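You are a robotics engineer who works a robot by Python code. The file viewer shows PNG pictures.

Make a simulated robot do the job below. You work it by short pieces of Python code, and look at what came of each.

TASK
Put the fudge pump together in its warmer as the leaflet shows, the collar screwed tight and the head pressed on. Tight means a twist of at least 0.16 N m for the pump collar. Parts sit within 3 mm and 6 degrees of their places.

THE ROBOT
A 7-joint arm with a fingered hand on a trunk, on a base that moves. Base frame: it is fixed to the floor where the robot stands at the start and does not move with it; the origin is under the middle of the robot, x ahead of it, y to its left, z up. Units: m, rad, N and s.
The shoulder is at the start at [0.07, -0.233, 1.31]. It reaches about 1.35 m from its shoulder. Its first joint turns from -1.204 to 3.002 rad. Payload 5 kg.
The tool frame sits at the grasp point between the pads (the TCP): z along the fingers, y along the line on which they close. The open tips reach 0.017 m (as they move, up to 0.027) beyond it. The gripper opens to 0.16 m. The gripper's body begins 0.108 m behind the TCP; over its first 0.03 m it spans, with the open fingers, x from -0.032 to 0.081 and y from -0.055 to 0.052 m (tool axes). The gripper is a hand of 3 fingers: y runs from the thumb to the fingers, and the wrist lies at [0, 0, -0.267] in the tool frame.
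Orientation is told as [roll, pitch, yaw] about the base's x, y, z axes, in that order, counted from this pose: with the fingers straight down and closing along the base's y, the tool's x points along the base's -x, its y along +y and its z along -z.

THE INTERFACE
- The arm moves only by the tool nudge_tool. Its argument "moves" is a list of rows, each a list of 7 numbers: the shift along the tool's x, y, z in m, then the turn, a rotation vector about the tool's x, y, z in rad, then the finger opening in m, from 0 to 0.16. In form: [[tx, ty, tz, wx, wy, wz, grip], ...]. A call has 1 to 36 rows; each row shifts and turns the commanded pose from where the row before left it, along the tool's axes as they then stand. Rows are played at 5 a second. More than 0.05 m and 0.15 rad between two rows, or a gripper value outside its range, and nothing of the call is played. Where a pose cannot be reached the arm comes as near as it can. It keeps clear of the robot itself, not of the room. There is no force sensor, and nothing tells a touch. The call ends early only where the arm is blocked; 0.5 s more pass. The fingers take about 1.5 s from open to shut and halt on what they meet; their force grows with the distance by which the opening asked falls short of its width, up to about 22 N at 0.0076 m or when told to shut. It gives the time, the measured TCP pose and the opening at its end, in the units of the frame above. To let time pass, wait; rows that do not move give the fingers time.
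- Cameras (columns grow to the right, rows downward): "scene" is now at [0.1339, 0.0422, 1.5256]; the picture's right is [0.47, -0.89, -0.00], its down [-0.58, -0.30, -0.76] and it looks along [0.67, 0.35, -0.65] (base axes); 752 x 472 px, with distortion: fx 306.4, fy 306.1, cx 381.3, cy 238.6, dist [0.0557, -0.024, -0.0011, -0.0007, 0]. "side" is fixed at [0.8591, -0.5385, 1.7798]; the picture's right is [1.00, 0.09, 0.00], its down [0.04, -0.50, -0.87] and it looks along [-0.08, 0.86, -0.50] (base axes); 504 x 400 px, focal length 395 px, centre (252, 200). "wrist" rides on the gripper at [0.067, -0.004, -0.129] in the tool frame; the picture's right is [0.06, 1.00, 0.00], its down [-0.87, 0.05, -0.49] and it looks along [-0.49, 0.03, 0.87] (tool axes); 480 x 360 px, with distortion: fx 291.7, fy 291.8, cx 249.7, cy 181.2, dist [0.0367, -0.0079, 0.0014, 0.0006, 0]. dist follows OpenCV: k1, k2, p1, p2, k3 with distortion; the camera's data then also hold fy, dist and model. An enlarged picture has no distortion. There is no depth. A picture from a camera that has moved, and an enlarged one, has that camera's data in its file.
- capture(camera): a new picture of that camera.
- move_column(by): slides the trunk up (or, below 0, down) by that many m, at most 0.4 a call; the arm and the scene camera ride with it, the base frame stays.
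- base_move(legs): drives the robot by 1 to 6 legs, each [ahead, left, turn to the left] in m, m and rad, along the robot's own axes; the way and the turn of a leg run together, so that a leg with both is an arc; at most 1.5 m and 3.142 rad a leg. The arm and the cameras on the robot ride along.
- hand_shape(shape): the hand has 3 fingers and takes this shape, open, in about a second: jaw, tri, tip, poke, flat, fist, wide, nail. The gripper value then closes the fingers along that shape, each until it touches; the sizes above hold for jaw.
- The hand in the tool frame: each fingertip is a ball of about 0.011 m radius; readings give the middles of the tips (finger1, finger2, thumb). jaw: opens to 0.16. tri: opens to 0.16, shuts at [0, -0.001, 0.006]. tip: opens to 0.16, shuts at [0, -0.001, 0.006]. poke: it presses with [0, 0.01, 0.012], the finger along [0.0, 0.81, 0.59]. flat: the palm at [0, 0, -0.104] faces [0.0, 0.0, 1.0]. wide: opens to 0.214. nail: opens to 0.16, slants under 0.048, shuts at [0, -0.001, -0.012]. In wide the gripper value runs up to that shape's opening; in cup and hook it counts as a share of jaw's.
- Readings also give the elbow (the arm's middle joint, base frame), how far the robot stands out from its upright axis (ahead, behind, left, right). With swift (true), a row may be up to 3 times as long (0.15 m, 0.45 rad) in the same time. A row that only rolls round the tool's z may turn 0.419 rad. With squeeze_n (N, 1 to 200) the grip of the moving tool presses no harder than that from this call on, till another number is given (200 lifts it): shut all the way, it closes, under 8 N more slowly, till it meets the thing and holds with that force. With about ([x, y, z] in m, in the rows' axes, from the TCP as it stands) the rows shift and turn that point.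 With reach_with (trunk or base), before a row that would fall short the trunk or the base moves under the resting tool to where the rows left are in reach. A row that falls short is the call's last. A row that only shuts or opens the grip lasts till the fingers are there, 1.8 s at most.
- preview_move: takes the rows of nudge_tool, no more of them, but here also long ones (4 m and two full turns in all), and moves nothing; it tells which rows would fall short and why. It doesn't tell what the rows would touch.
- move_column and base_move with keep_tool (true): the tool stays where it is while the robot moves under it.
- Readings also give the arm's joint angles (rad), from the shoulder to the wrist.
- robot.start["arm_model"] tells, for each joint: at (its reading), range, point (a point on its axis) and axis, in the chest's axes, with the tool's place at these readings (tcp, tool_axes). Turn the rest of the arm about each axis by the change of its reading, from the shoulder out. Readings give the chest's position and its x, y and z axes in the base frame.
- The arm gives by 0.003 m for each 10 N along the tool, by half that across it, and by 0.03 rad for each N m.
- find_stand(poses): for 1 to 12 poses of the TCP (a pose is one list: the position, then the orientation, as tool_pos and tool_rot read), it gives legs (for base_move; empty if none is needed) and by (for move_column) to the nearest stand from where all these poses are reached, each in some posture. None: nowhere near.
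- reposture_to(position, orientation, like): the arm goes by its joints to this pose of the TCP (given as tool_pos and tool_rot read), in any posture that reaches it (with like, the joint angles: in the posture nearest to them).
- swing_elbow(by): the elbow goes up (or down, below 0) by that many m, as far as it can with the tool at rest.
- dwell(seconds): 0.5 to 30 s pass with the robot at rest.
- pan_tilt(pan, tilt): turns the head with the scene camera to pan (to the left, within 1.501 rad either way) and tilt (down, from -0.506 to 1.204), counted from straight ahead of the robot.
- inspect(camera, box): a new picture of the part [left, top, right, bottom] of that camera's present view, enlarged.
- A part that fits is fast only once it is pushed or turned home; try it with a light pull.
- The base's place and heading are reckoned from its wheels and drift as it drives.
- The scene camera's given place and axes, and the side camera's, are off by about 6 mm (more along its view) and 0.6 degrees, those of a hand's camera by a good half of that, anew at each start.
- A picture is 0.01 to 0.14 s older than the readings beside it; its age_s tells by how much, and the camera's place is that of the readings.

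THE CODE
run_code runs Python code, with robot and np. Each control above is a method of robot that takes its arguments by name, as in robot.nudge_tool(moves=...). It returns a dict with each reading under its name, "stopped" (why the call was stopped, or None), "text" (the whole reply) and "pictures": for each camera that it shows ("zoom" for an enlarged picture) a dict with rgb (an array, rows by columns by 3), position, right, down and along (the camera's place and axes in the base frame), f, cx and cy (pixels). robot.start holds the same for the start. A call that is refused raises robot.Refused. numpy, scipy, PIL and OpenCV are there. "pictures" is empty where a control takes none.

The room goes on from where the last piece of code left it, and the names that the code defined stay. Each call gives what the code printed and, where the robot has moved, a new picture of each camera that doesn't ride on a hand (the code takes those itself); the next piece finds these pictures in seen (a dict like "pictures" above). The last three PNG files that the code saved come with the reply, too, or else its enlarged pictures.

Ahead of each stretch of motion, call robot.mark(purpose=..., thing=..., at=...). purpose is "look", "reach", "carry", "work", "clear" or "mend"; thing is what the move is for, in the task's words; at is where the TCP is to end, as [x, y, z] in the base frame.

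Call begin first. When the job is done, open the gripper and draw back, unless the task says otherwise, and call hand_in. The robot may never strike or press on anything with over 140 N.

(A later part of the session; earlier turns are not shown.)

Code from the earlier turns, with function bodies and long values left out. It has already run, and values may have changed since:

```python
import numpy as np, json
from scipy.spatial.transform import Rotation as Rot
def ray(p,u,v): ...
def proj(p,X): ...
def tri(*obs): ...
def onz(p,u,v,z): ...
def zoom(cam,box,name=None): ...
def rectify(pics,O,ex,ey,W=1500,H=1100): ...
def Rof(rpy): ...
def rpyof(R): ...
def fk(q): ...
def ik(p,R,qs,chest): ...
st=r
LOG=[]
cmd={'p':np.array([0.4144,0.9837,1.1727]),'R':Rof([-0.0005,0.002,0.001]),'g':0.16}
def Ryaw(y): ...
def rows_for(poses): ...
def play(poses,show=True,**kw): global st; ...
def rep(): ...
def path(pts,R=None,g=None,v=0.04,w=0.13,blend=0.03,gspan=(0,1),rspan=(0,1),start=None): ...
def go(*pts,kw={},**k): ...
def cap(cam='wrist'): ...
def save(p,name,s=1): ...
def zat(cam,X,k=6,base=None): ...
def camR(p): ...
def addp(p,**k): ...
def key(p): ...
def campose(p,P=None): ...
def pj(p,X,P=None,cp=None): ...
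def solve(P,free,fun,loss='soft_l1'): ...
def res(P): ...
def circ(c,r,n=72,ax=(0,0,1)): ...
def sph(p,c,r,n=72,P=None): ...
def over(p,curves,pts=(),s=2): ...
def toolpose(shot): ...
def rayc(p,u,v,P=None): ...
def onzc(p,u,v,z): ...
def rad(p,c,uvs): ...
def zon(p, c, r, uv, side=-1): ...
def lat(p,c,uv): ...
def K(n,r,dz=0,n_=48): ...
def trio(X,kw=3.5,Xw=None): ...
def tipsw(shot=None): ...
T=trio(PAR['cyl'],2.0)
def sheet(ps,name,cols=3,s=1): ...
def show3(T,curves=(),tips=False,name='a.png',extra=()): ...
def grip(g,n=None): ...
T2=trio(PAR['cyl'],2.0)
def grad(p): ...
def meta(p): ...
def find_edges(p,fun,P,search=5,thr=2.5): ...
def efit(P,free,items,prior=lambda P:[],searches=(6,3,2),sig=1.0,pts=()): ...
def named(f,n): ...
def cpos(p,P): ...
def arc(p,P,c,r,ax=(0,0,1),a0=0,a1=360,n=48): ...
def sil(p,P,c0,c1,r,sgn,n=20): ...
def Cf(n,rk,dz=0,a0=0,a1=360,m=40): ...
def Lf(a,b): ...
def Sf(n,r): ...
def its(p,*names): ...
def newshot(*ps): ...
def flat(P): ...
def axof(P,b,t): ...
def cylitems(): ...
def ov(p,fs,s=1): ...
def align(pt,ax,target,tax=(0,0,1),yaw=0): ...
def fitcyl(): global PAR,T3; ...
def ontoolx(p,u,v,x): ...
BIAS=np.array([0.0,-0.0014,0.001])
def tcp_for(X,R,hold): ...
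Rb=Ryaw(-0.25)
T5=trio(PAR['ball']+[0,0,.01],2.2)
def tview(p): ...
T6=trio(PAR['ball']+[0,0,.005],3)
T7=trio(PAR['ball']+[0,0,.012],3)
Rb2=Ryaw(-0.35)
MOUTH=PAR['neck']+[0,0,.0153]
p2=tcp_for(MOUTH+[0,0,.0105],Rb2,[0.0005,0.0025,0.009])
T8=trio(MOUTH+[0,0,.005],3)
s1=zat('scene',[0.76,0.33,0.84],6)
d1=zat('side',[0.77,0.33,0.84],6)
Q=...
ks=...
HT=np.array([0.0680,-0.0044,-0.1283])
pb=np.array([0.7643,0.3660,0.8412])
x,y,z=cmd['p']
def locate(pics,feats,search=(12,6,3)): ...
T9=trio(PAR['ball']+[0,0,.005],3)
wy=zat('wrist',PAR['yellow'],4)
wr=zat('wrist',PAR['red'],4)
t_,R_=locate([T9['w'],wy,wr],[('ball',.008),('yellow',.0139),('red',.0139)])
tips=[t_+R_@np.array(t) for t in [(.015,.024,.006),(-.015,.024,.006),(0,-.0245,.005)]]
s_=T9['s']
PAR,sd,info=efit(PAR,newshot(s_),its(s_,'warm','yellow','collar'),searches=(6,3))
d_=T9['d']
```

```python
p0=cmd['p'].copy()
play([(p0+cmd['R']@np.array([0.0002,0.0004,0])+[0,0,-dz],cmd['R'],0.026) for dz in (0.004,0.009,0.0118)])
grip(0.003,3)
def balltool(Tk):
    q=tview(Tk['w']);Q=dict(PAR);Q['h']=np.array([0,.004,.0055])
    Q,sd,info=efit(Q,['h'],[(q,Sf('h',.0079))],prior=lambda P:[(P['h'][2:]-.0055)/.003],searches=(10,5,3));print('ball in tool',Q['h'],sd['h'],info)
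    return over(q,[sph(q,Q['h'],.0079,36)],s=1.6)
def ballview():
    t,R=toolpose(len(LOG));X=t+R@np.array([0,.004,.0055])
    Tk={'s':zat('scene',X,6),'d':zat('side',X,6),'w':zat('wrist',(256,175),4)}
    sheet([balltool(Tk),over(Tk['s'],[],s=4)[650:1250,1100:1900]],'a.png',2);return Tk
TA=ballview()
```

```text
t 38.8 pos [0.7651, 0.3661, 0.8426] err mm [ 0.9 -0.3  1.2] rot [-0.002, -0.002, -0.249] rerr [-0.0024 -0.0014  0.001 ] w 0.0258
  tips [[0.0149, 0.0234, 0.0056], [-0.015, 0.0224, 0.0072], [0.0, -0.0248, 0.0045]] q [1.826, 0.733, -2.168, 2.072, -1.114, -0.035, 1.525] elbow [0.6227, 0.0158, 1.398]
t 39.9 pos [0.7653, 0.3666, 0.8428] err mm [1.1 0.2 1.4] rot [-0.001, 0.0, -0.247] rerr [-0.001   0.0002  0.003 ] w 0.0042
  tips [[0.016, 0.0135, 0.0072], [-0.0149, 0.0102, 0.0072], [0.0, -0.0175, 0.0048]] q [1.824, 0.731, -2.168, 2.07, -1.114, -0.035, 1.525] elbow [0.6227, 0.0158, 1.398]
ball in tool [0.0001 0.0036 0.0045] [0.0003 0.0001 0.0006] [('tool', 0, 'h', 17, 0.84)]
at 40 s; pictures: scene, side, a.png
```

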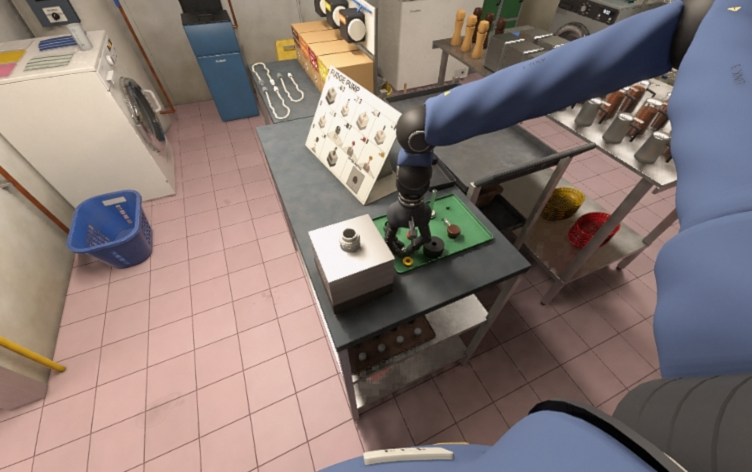

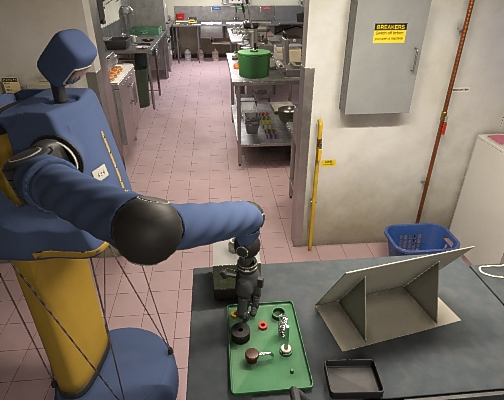

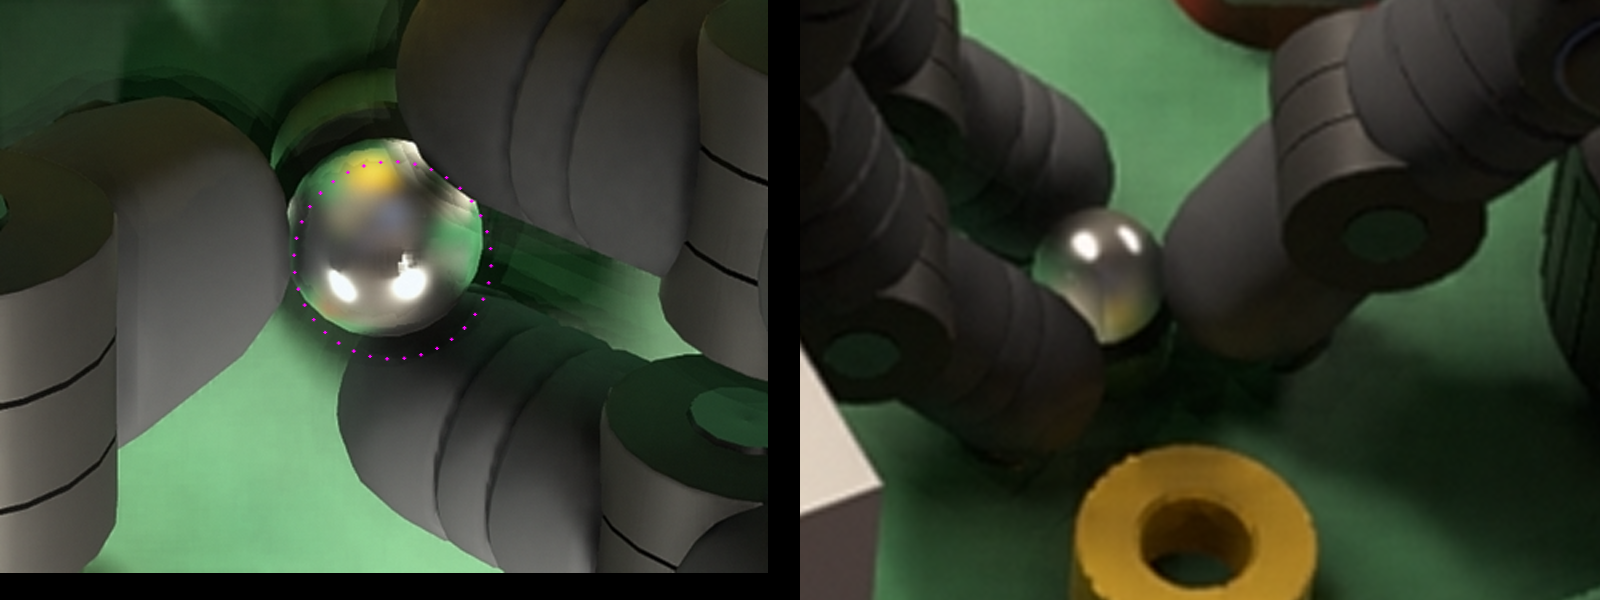

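```python
robot.mark(purpose='carry',thing='ball',at=p2.tolist())
p0=cmd['p'].copy()
play([(p0+[0,0,dz],cmd['R'],0.003) for dz in (0.003,0.008,0.014,0.018)])
TB=ballview()
```

```text
t 41.1 pos [0.7641, 0.3662, 0.8595] err mm [-0.1 -0.2  0.1] rot [-0.001, 0.0, -0.247] rerr [-0.001   0.0002  0.003 ] w 0.002
  tips [[0.0146, 0.011, 0.0059], [-0.0157, 0.0091, 0.0064], [0.0002, -0.0128, 0.005]] q [1.845, 0.74, -2.154, 2.084, -1.134, -0.016, 1.532] elbow [0.6184, 0.0126, 1.4085]
ball in tool [0.001  0.0054 0.0059] [0.0004 0.0001 0.0007] [('tool', 0, 'h', 21, 0.77)]
at 41 s; pictures: scene, side, a.png
```

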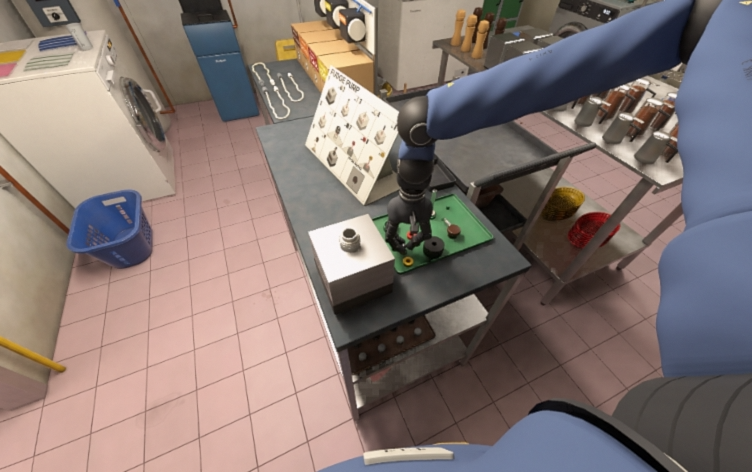

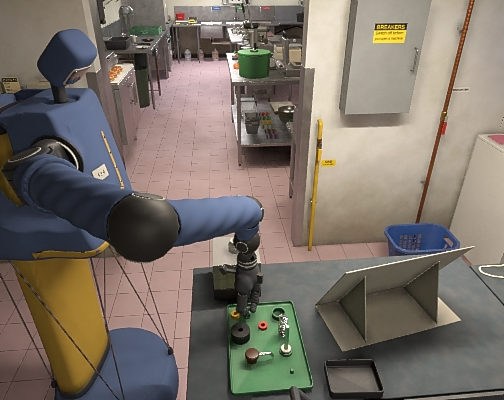

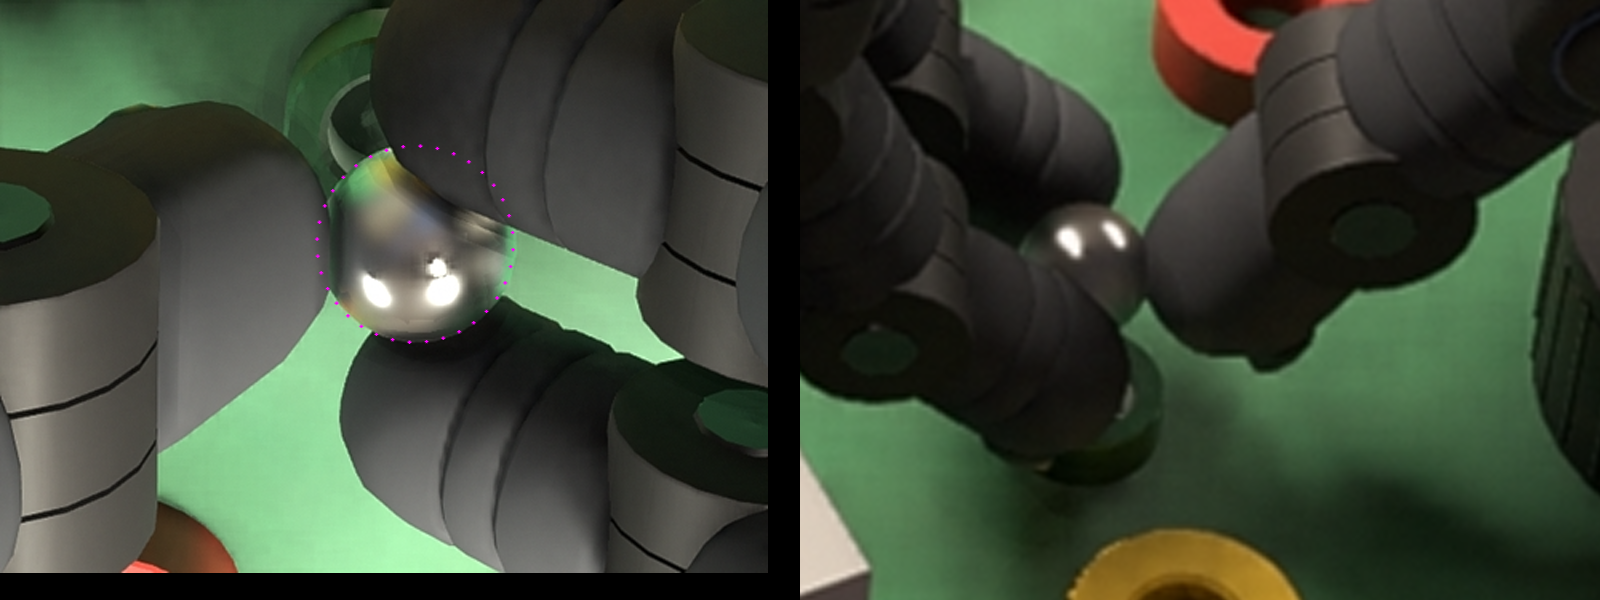

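```python
def wait(t):
    global st
    st=robot.dwell(seconds=t);LOG.append((cmd['p'].copy(),cmd['R'].copy(),{k:v for k,v in st.items() if k not in('pictures','text')}));rep()
wait(2.0)
TC=ballview()
sheet([over(Tk['w'],[],s=1.6) for Tk in(TB,TC)]+[over(Tk['s'],[],s=4)[650:1250,1100:1900] for Tk in(TB,TC)],'a.png',2)
```

```text
t 43.1 pos [0.7642, 0.3662, 0.8594] err mm [-0.  -0.2  0. ] rot [-0.003, 0.0, -0.25] rerr [-0.0029  0.0007 -0.    ] w 0.0019
  tips [[0.0146, 0.011, 0.0059], [-0.0157, 0.0091, 0.0064], [0.0004, -0.0119, 0.0039]] q [1.845, 0.74, -2.154, 2.084, -1.134, -0.016, 1.532] elbow [0.6184, 0.0126, 1.4085]
ball in tool [0.0008 0.0032 0.004 ] [0.0007 0.0003 0.0014] [('tool', 0, 'h', 4, 0.14)]
at 43 s; pictures: scene, side, a.png
```

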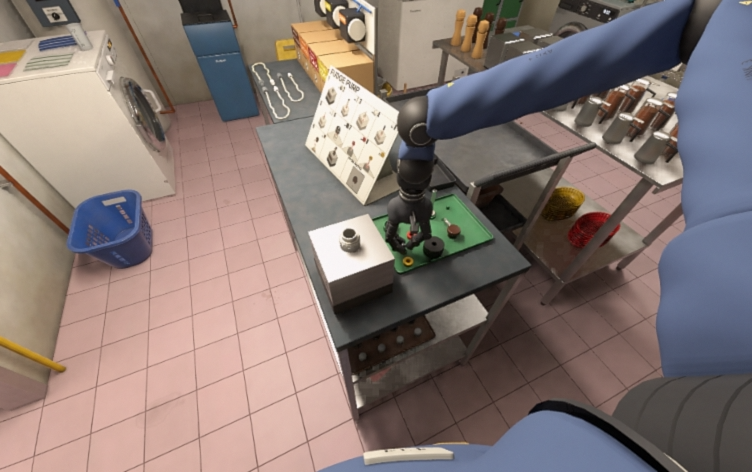

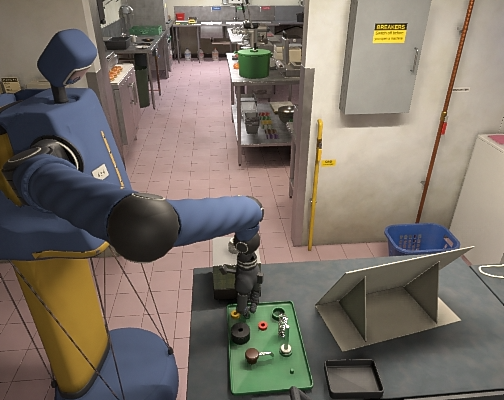

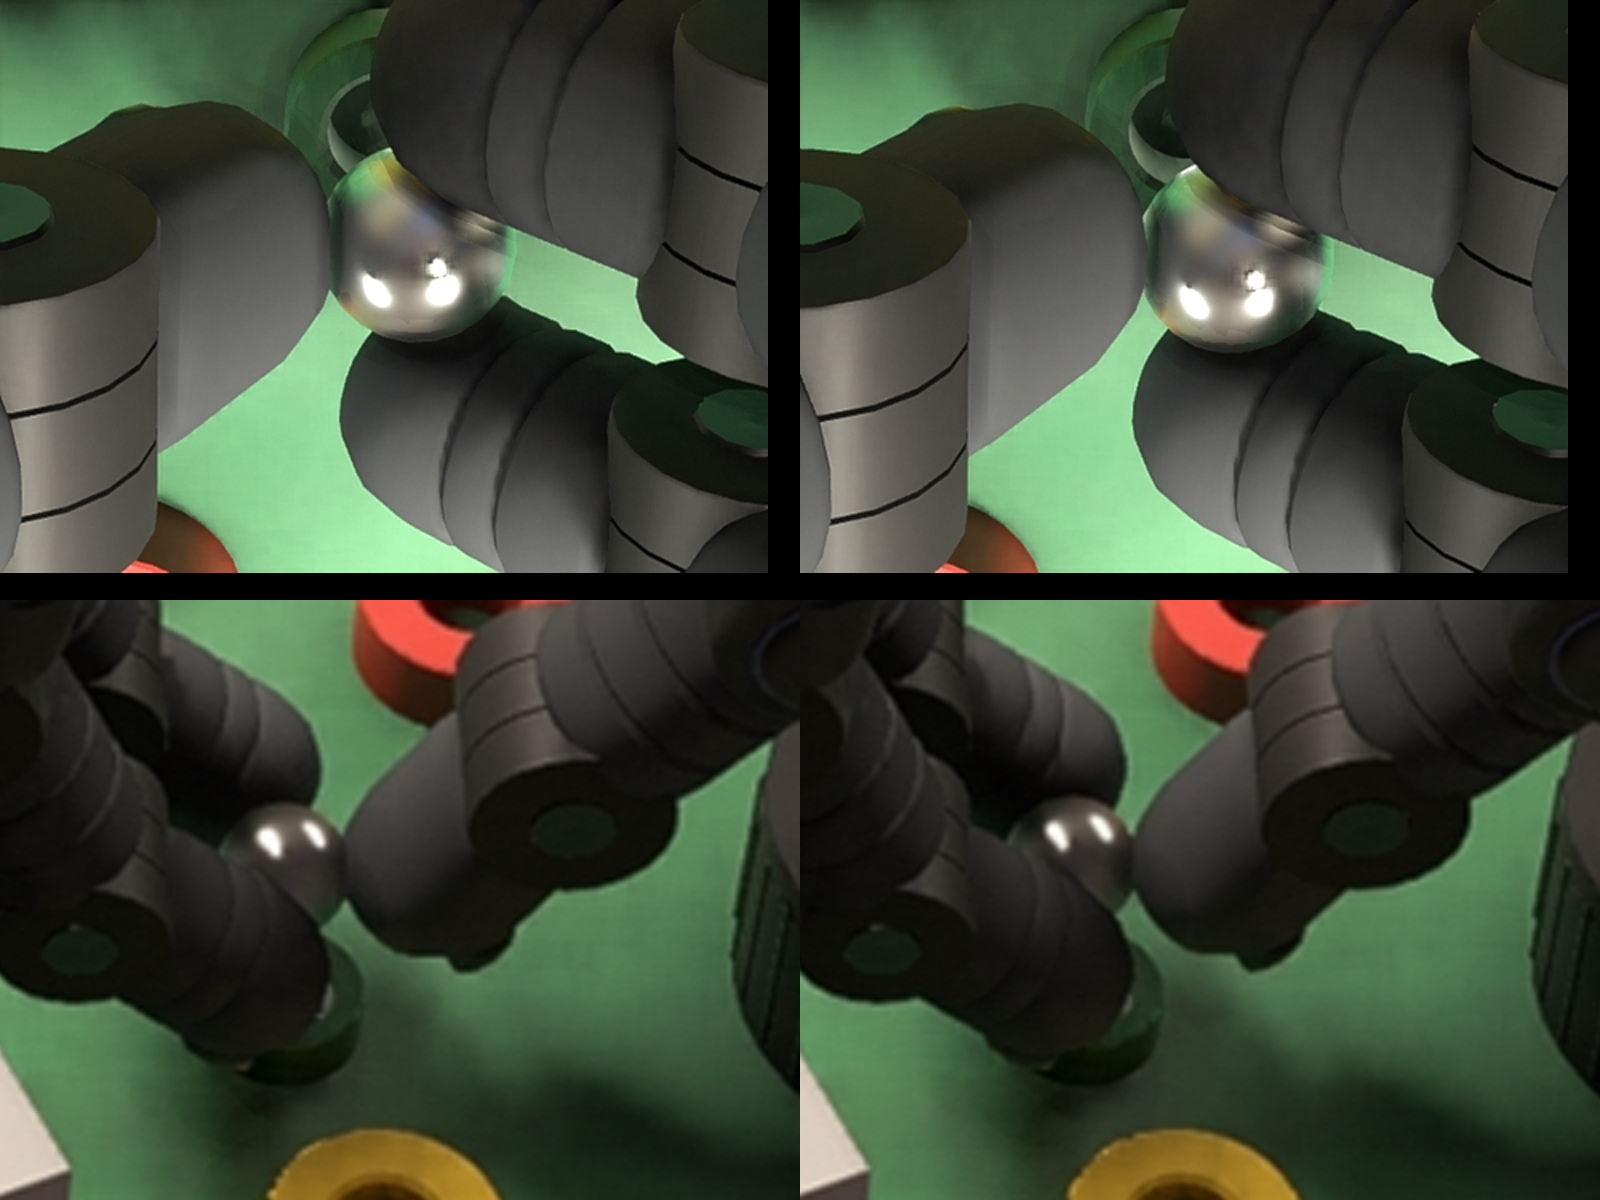

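```python
def fittips(p):
    q=tview(p);rd=np.array(LOG[p['shot']-1][2]['fingertips']);out=[];cv=[]
    for i,(r,sg) in enumerate([(.0103,-1),(.0103,-1),(.0115,1)]):
        x=[.015,-.015,0][i];z=[.006,.006,.0048][i]
        def f(p,P):
            c=np.array([P['h'][0],P['h'][1],z]);d=c-HT;d/=np.linalg.norm(d);e1=np.array([0,sg,0.]);e1-=d*(e1@d);e1/=np.linalg.norm(e1);e2=np.cross(d,e1)
            t=np.radians(np.linspace(-65,65,27));return c+r*(np.cos(t)[:,None]*e1+np.sin(t)[:,None]*e2)
        Q=dict(PAR);Q['h']=np.array([x,rd[i,1]])
        try:
            Q,sd,info=efit(Q,['h'],[(q,f)],searches=(10,5,3));out.append(Q['h']*1e3);cv.append(f(q,Q))
        except Exception as e: out.append([np.nan]*2)
    return np.array(out),over(q,cv,s=1.1)
ims=[]
for n,Tk in [('T',T),('T2',T2),('T5',T5),('T9',T9),('T6',T6),('T7',T7),('T8',T8),('TA',TA),('TB',TB),('TC',TC)]:
    o,im=fittips(Tk['w']);ims.append(im);L_=LOG[Tk['w']['shot']-1][2]
    print(n,'w',L_['width'],np.round(o,1).tolist(),'sep',round((o[0,1]+o[1,1])/2-o[2,1],1),'read',[t[1] for t in L_['fingertips']])
sheet(ims[1:],'a.png',3)
```

```text
T w 0.0528 [[15.6, 36.8], [-14.8, 36.9], [0.3, -37.2]] sep 74.0 read [0.0367, 0.0362, -0.0371]
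T2 w 0.0261 [[15.7, 24.9], [-16.2, 26.7], [-0.2, -21.6]] sep 47.4 read [0.025, 0.0248, -0.0225]
T5 w 0.0296 [[15.8, 25.6], [-14.8, 25.9], [0.3, -25.8]] sep 51.6 read [0.0251, 0.0263, -0.0271]
T9 w 0.0257 [[15.6, 23.5], [-14.5, 23.7], [0.2, -24.0]] sep 47.6 read [0.0234, 0.0224, -0.0248]
T6 w 0.0071 [[15.5, 13.3], [-14.8, 9.9], [0.1, -16.7]] sep 28.3 read [0.0128, 0.0091, -0.0169]
T7 w 0.0066 [[15.4, 12.4], [-15.3, 8.8], [-0.2, -14.4]] sep 25.0 read [0.0126, 0.0083, -0.0148]
T8 w 0.0002 [[15.5, 5.1], [-15.1, 5.1], [-0.8, -7.4]] sep 12.4 read [0.0048, 0.005, -0.0077]
TA w 0.0042 [[15.8, 13.1], [-14.5, 10.4], [0.2, -15.9]] sep 27.6 read [0.0135, 0.0102, -0.0175]
TB w 0.002 [[15.6, 11.1], [-14.9, 10.6], [0.2, -12.6]] sep 23.4 read [0.011, 0.0091, -0.0128]
TC w 0.0019 [[15.4, 10.7], [-15.1, 10.0], [-0.0, -11.4]] sep 21.8 read [0.011, 0.0091, -0.0119]
at 43 s; pictures: a.png
```

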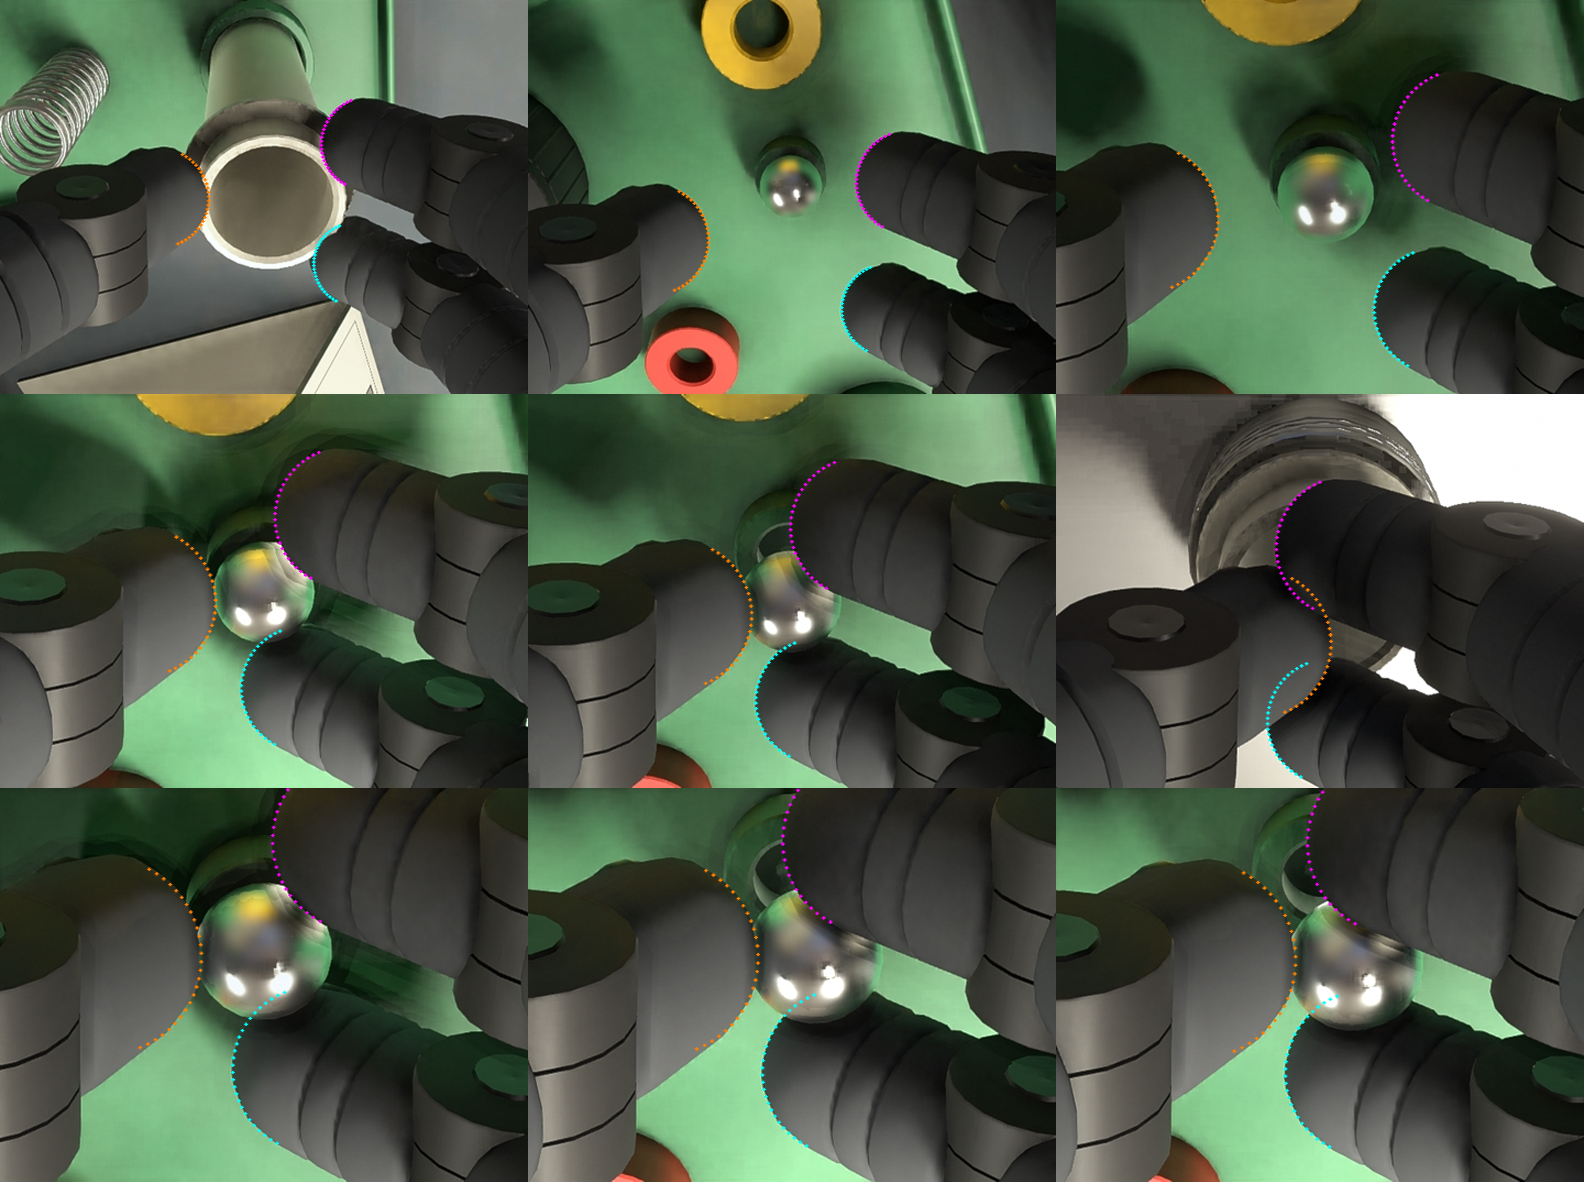

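```python
robot.mark(purpose='mend',thing='ball',at=(cmd['p']+[0,0,-.015]).tolist())
p0=cmd['p'].copy();dy=cmd['R']@np.array([0,-0.0015,0])
play([(p0+dy*f+[0,0,-dz],cmd['R'],0.003) for f,dz in ((.3,0.004),(.7,0.01),(1,0.014),(1,0.015),(1,0.015),(1,0.015),(1,0.015))],squeeze_n=1.2)
def ballview(h0=(0,.005,.0055)):
    t,R=toolpose(len(LOG));X=t+R@np.array([0,.004,.0055])
    Tk={'w':zat('wrist',(256,175),4),'s':zat('scene',X,6)}
    o,im=fittips(Tk['w']);print('tips',np.round(o,1).tolist(),'sep',round((o[0,1]+o[1,1])/2-o[2,1],1))
    sheet([over(Tk['w'],[],s=1.6),over(Tk['s'],[],s=4)[650:1250,1100:1900]],'a.png',2);return Tk
TD=ballview()
```

```text
t 44.6 pos [0.7634, 0.3659, 0.8455] err mm [-0.4  0.9  1.1] rot [-0.003, 0.0, -0.25] rerr [-0.0029  0.0007 -0.    ] w 0.0003
  tips [[0.0146, 0.0103, 0.007], [-0.0157, 0.0091, 0.0064], [-0.0001, -0.0119, 0.0045]] q [1.822, 0.738, -2.159, 2.073, -1.124, -0.035, 1.524] elbow [0.6183, 0.0155, 1.3988]
tips [[15.7, 10.8], [-14.9, 9.8], [0.1, -11.5]] sep 21.8
at 45 s; pictures: scene, side, a.png
```

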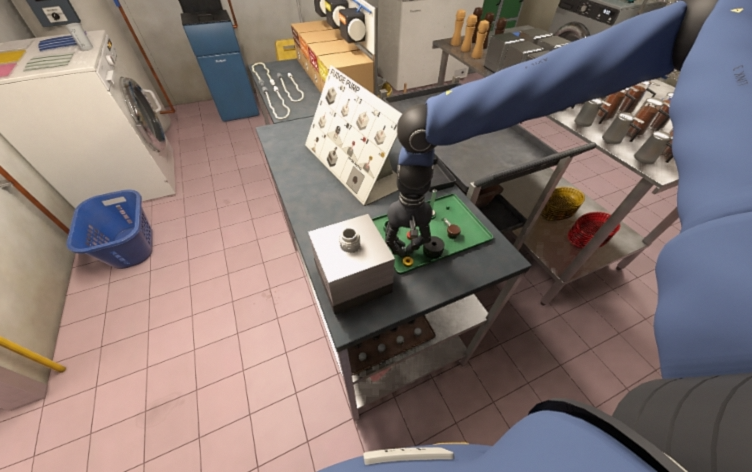

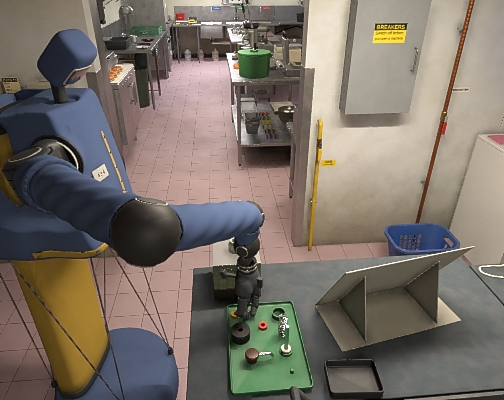

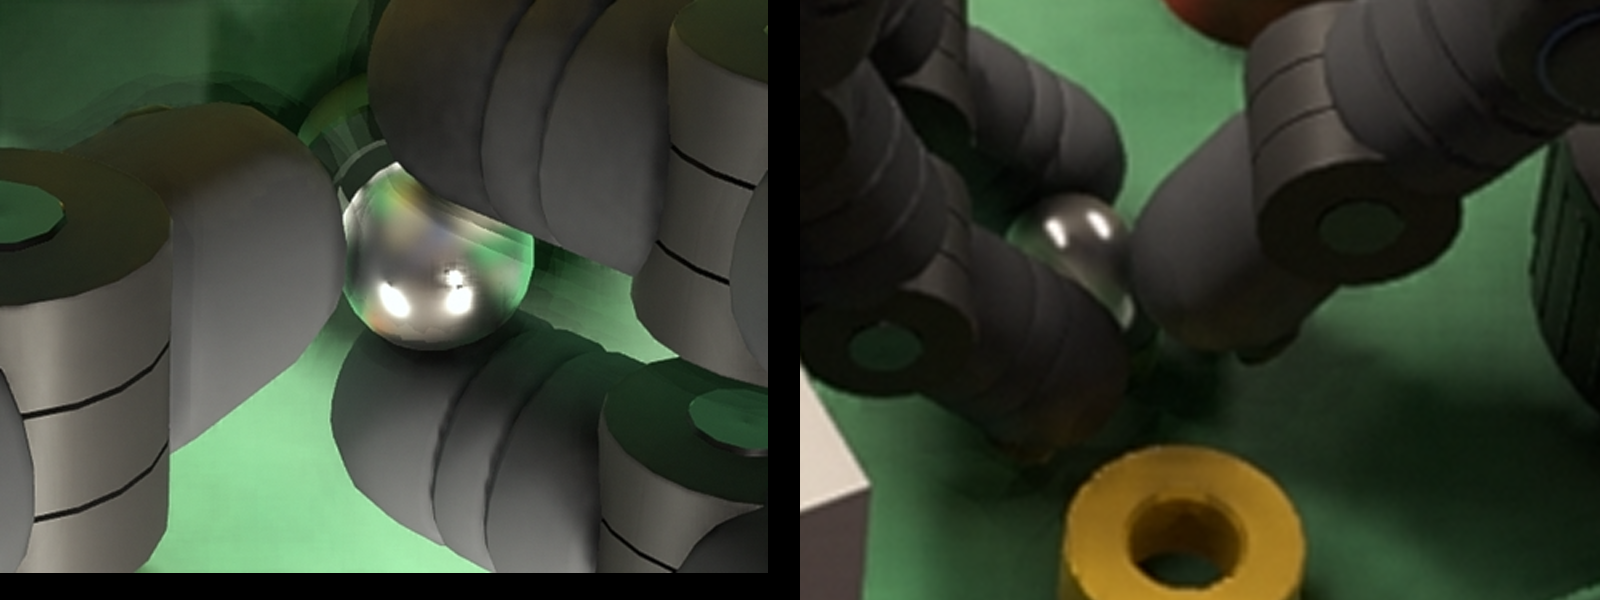

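```python
p0=cmd['p'].copy();d=cmd['R']@np.array([0.0007,-0.0018,0])+[0,0,-.003]
play([(p0+d*f,cmd['R'],0.003) for f in (.5,1,1)],show=False)
grip(0.010)
TE=ballview()
```

```text
t 46.6 pos [0.7631, 0.3631, 0.8414] err mm [ 0.4 -0.3  0. ] rot [-0.003, 0.0, -0.25] rerr [-0.0029  0.0007 -0.    ] w 0.01
  tips [[0.0151, 0.0167, 0.006], [-0.015, 0.0161, 0.0061], [-0.0002, -0.0157, 0.0048]] q [1.819, 0.742, -2.159, 2.075, -1.122, -0.04, 1.522] elbow [0.621, 0.0122, 1.397]
tips [[15.7, 16.8], [-14.9, 15.8], [0.2, -15.4]] sep 31.7
at 47 s; pictures: scene, side, a.png
```

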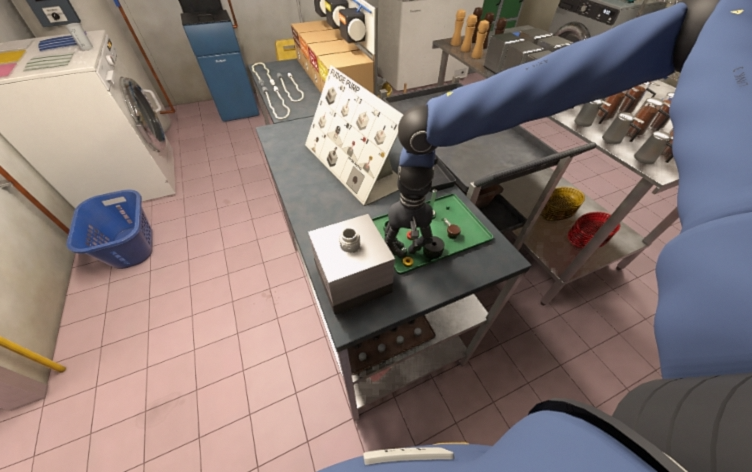

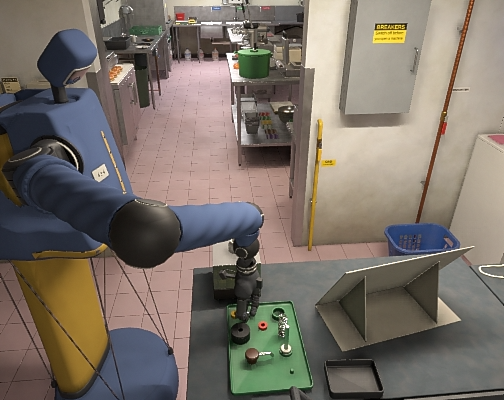

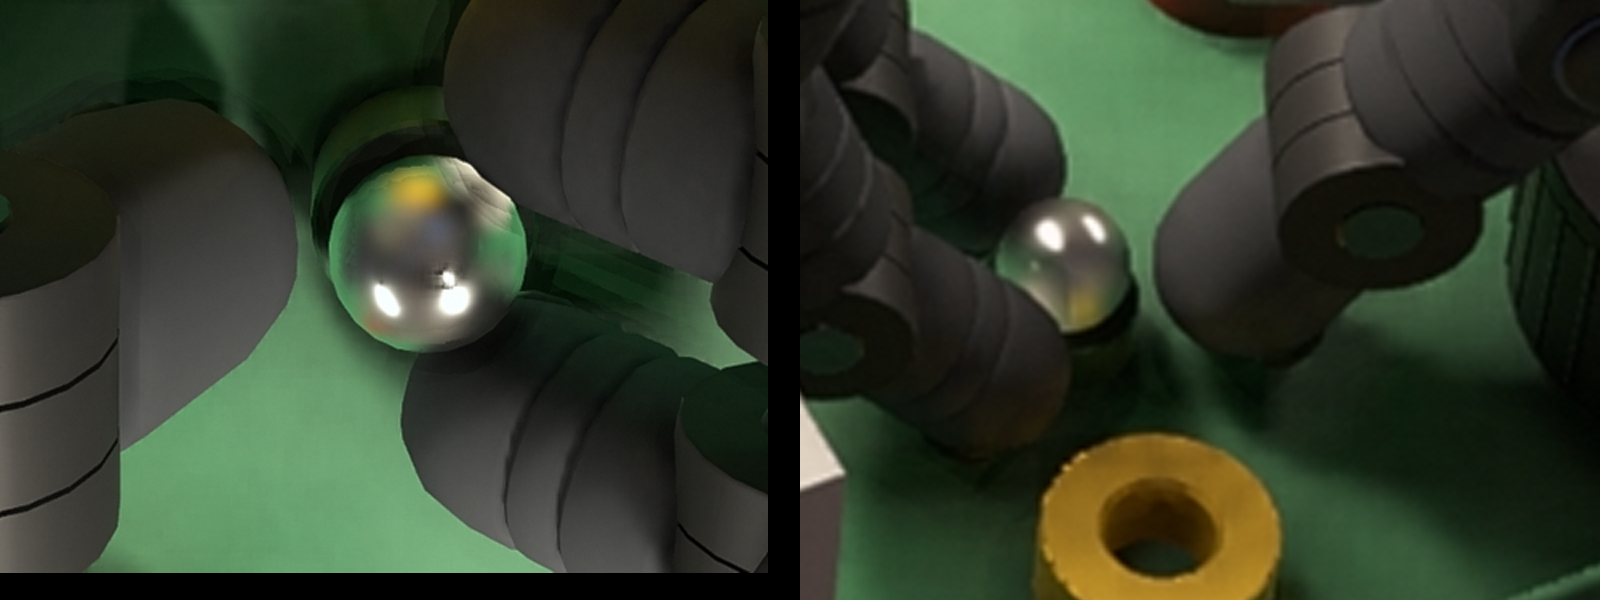

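```python
p0=cmd['p']+cmd['R']@np.array([0.0,0.001,0])
play([(p0,cmd['R'],0.006),(p0,cmd['R'],0.006),(p0,cmd['R'],0.006)],squeeze_n=1.5)
TF=ballview()
robot.mark(purpose='carry',thing='ball',at=p2.tolist())
play([(p0+[0,0,dz],cmd['R'],0.006) for dz in (0.003,0.008,0.014,0.018)])
TG=ballview()
sheet([over(Tk['w'],[],s=1.6) for Tk in(TF,TG)]+[over(Tk['s'],[],s=4)[650:1250,1100:1900] for Tk in(TF,TG)],'a.png',2)
```

```text
t 47.7 pos [0.763, 0.3649, 0.8418] err mm [0.  0.5 0.4] rot [-0.001, 0.002, -0.25] rerr [-0.0005  0.0022  0.    ] w 0.0058
  tips [[0.0152, 0.0138, 0.0073], [-0.0158, 0.0129, 0.0065], [0.0008, -0.0154, 0.0048]] q [1.819, 0.742, -2.159, 2.075, -1.121, -0.038, 1.52] elbow [0.621, 0.0122, 1.397]
tips [[15.9, 14.5], [-14.7, 14.5], [0.2, -13.7]] sep 28.3
t 48.9 pos [0.7615, 0.3642, 0.8584] err mm [-1.5 -0.2 -1. ] rot [-0.003, 0.0, -0.25] rerr [-0.0029  0.0007 -0.    ] w 0.006
  tips [[0.0147, 0.0139, 0.0059], [-0.0147, 0.0132, 0.0064], [0.0008, -0.0154, 0.0048]] q [1.847, 0.744, -2.155, 2.087, -1.134, -0.016, 1.531] elbow [0.6152, 0.0129, 1.4073]
tips [[15.6, 14.0], [-14.9, 13.9], [0.3, -14.3]] sep 28.3
at 49 s; pictures: scene, side, a.png
```

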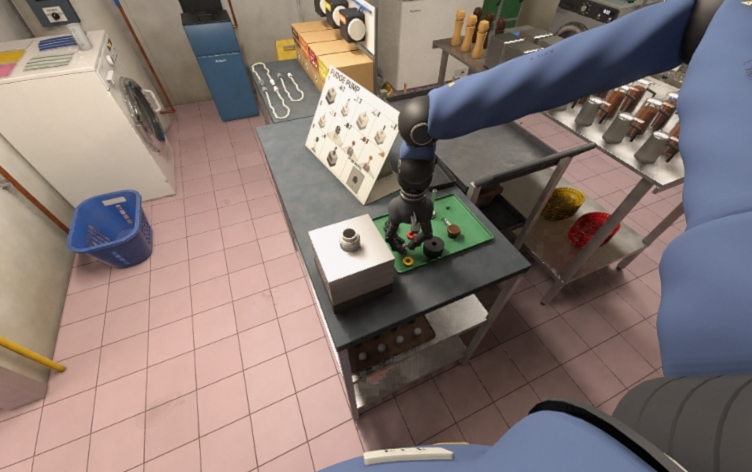

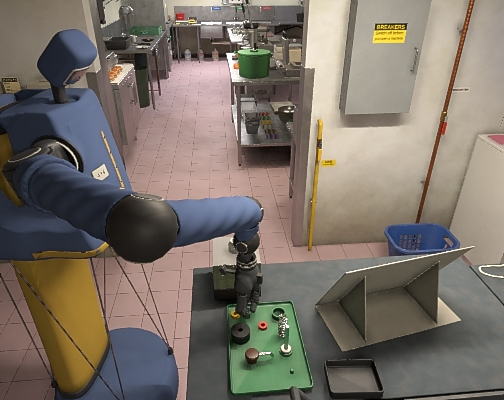

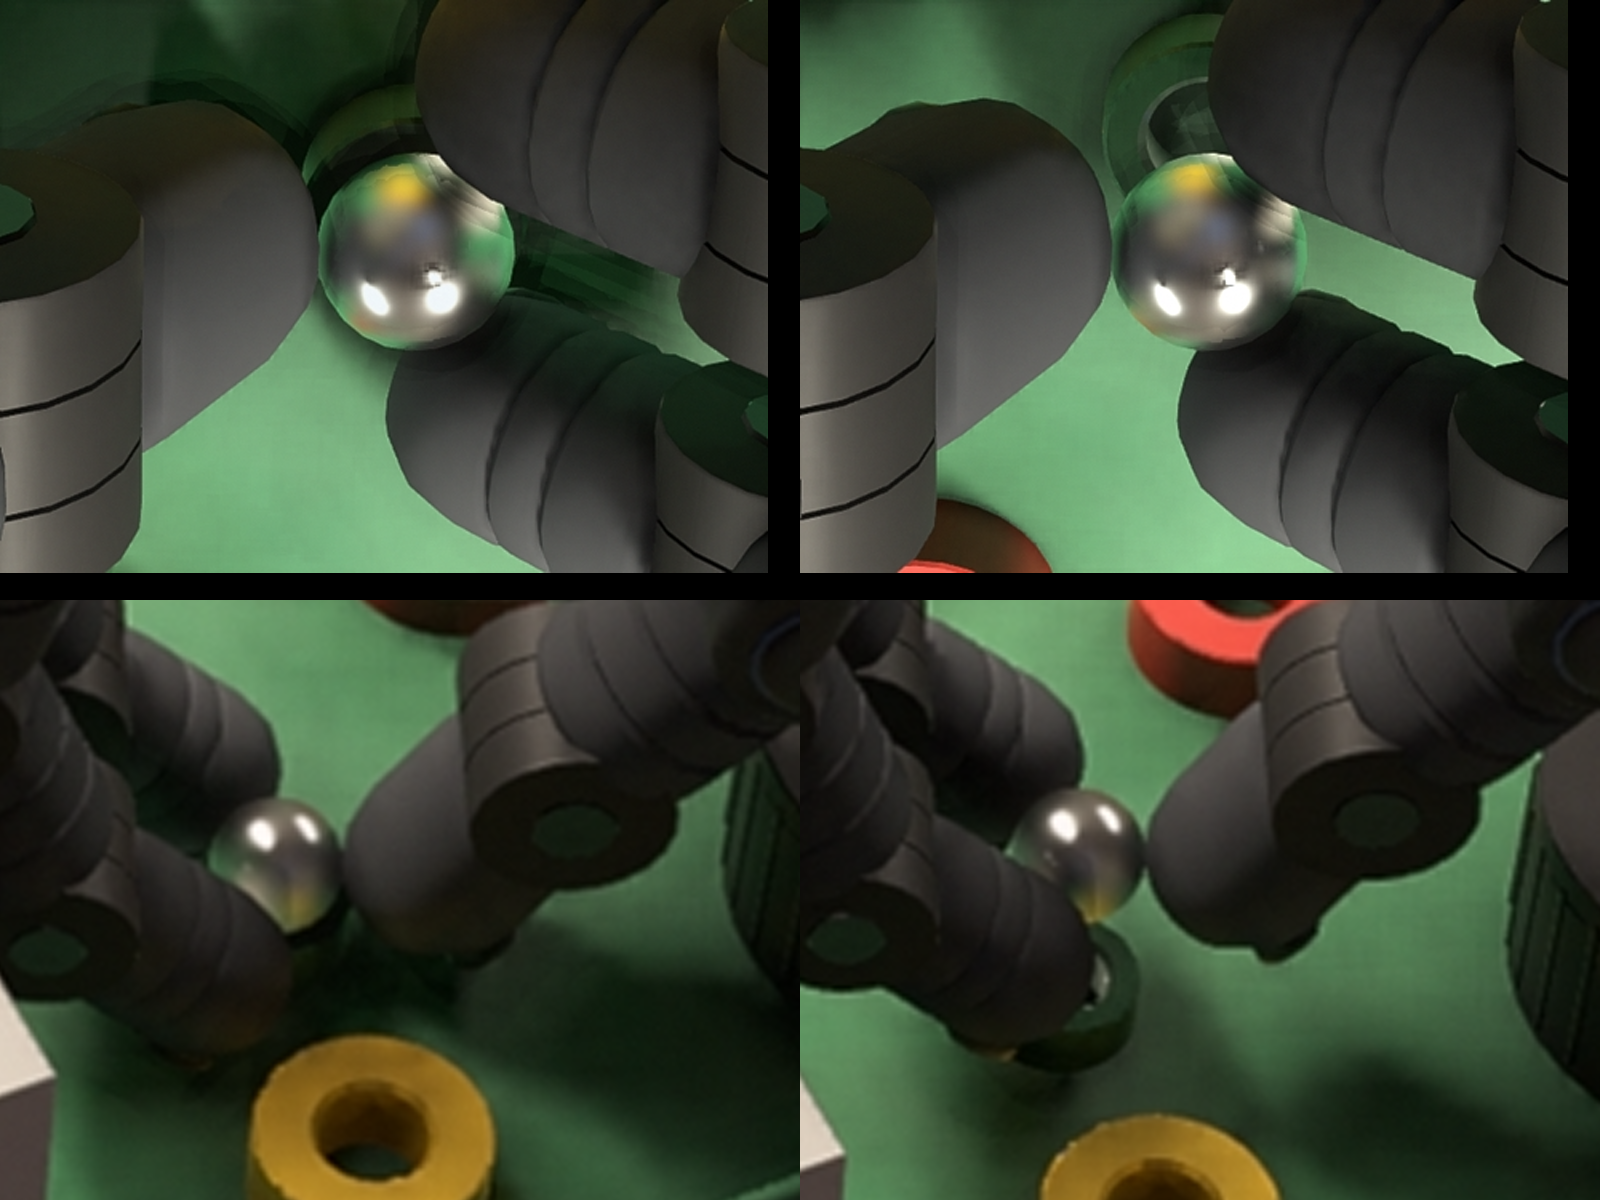

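```python
x,y,z=cmd['p']
zs=z+np.cumsum([.003,.007,.012,.017,.02,.02,.02,.02,.017,.012,.007,.003])
play([(np.array([x,y,zz]),cmd['R'],0.006) for zz in zs])
TH=ballview()
sheet([over(Tk['w'],[],s=1.6) for Tk in(TG,TH)],'a.png',2)
```

```text
t 51.6 pos [0.7631, 0.3625, 1.0184] err mm [ 0.1 -1.9  1. ] rot [-0.003, 0.0, -0.25] rerr [-0.0029  0.0007 -0.    ] w 0.0061
  tips [[0.0147, 0.0139, 0.0059], [-0.0145, 0.0143, 0.0064], [0.0008, -0.0154, 0.0048]] q [2.068, 0.777, -2.066, 2.145, -1.274, 0.215, 1.564] elbow [0.5741, -0.0011, 1.4978]
tips [[15.6, 14.3], [-14.8, 13.9], [0.3, -14.3]] sep 28.4
at 52 s; pictures: scene, side, a.png
```

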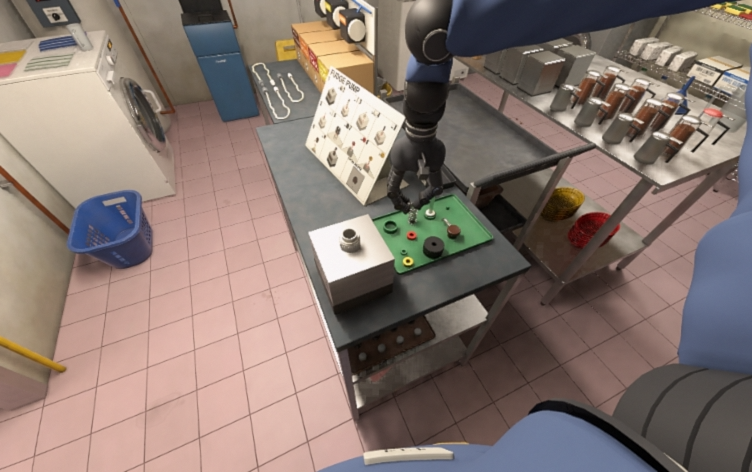

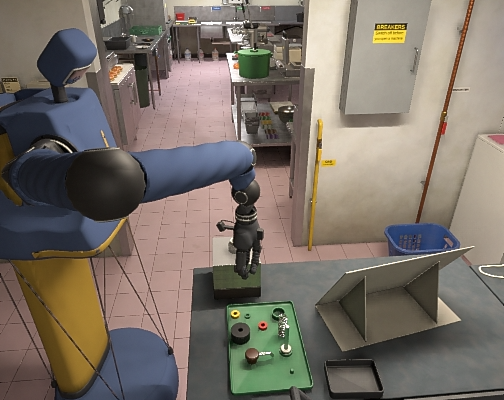

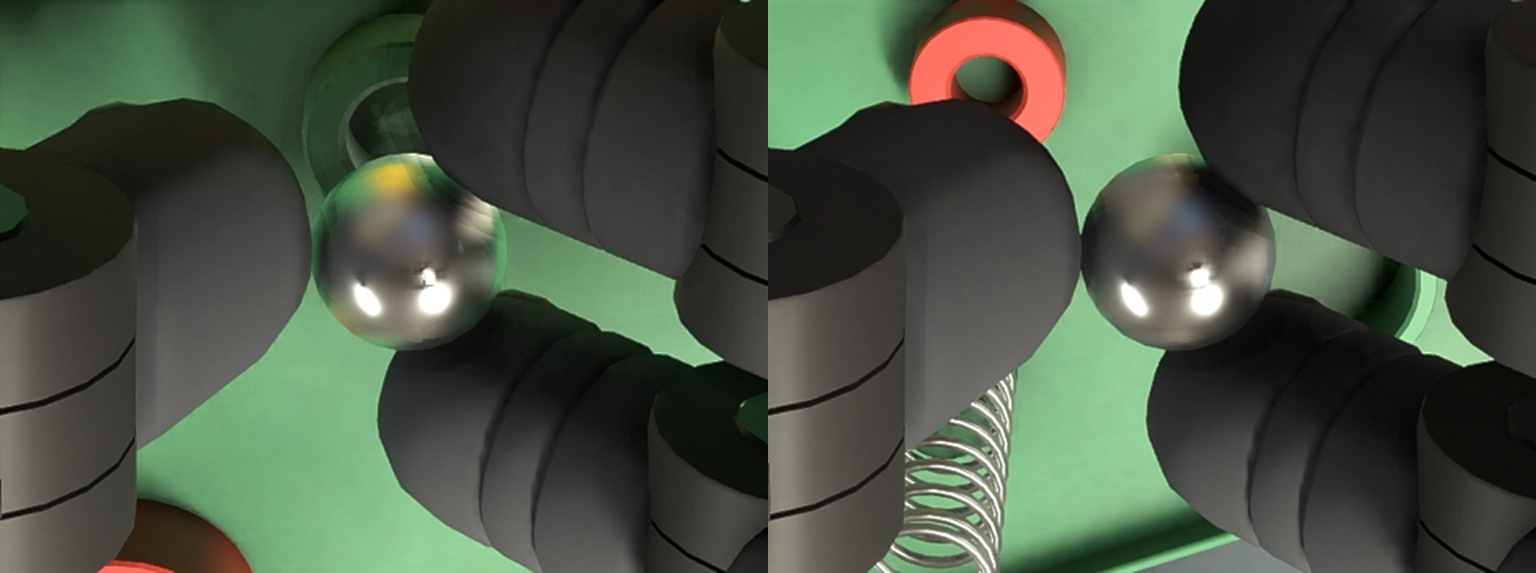

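```python
p2=tcp_for(MOUTH+[0,0,.0145],Rb2,[0.0003,0.006,0.005]);print(p2)
robot.mark(purpose='carry',thing='ball',at=p2.tolist())
x,y,z=cmd['p']
go((x-0.012,y+0.035,1.052),(p2[0]+0.002,p2[1]-0.006,1.052),p2,R=Rb2,v=0.018,blend=0.02,rspan=(0.1,0.9))
TI=trio(MOUTH+[0,0,.005],3)
t_,R_=toolpose(len(LOG));Xb=cmd['p']+BIAS+R_@np.array([.0003,.005,.005])
show3(TI,[circ(MOUTH,.0143),np.array([Xb,[Xb[0],Xb[1],MOUTH[2]]])],False)
```

```text
[0.7069 0.5219 1.0291]
t 54.7 pos [0.7066, 0.5225, 1.0311] err mm [-0.3  0.6  2. ] rot [-0.003, -0.001, -0.347] rerr [-0.0032  0.0001  0.003 ] w 0.0061
  tips [[0.0147, 0.0139, 0.0059], [-0.0145, 0.0143, 0.0064], [0.0008, -0.0154, 0.0048]] q [2.073, 0.506, -1.991, 2.229, -1.185, 0.243, 2.026] elbow [0.646, 0.1272, 1.5386]
at 55 s; pictures: scene, side, a.png
```

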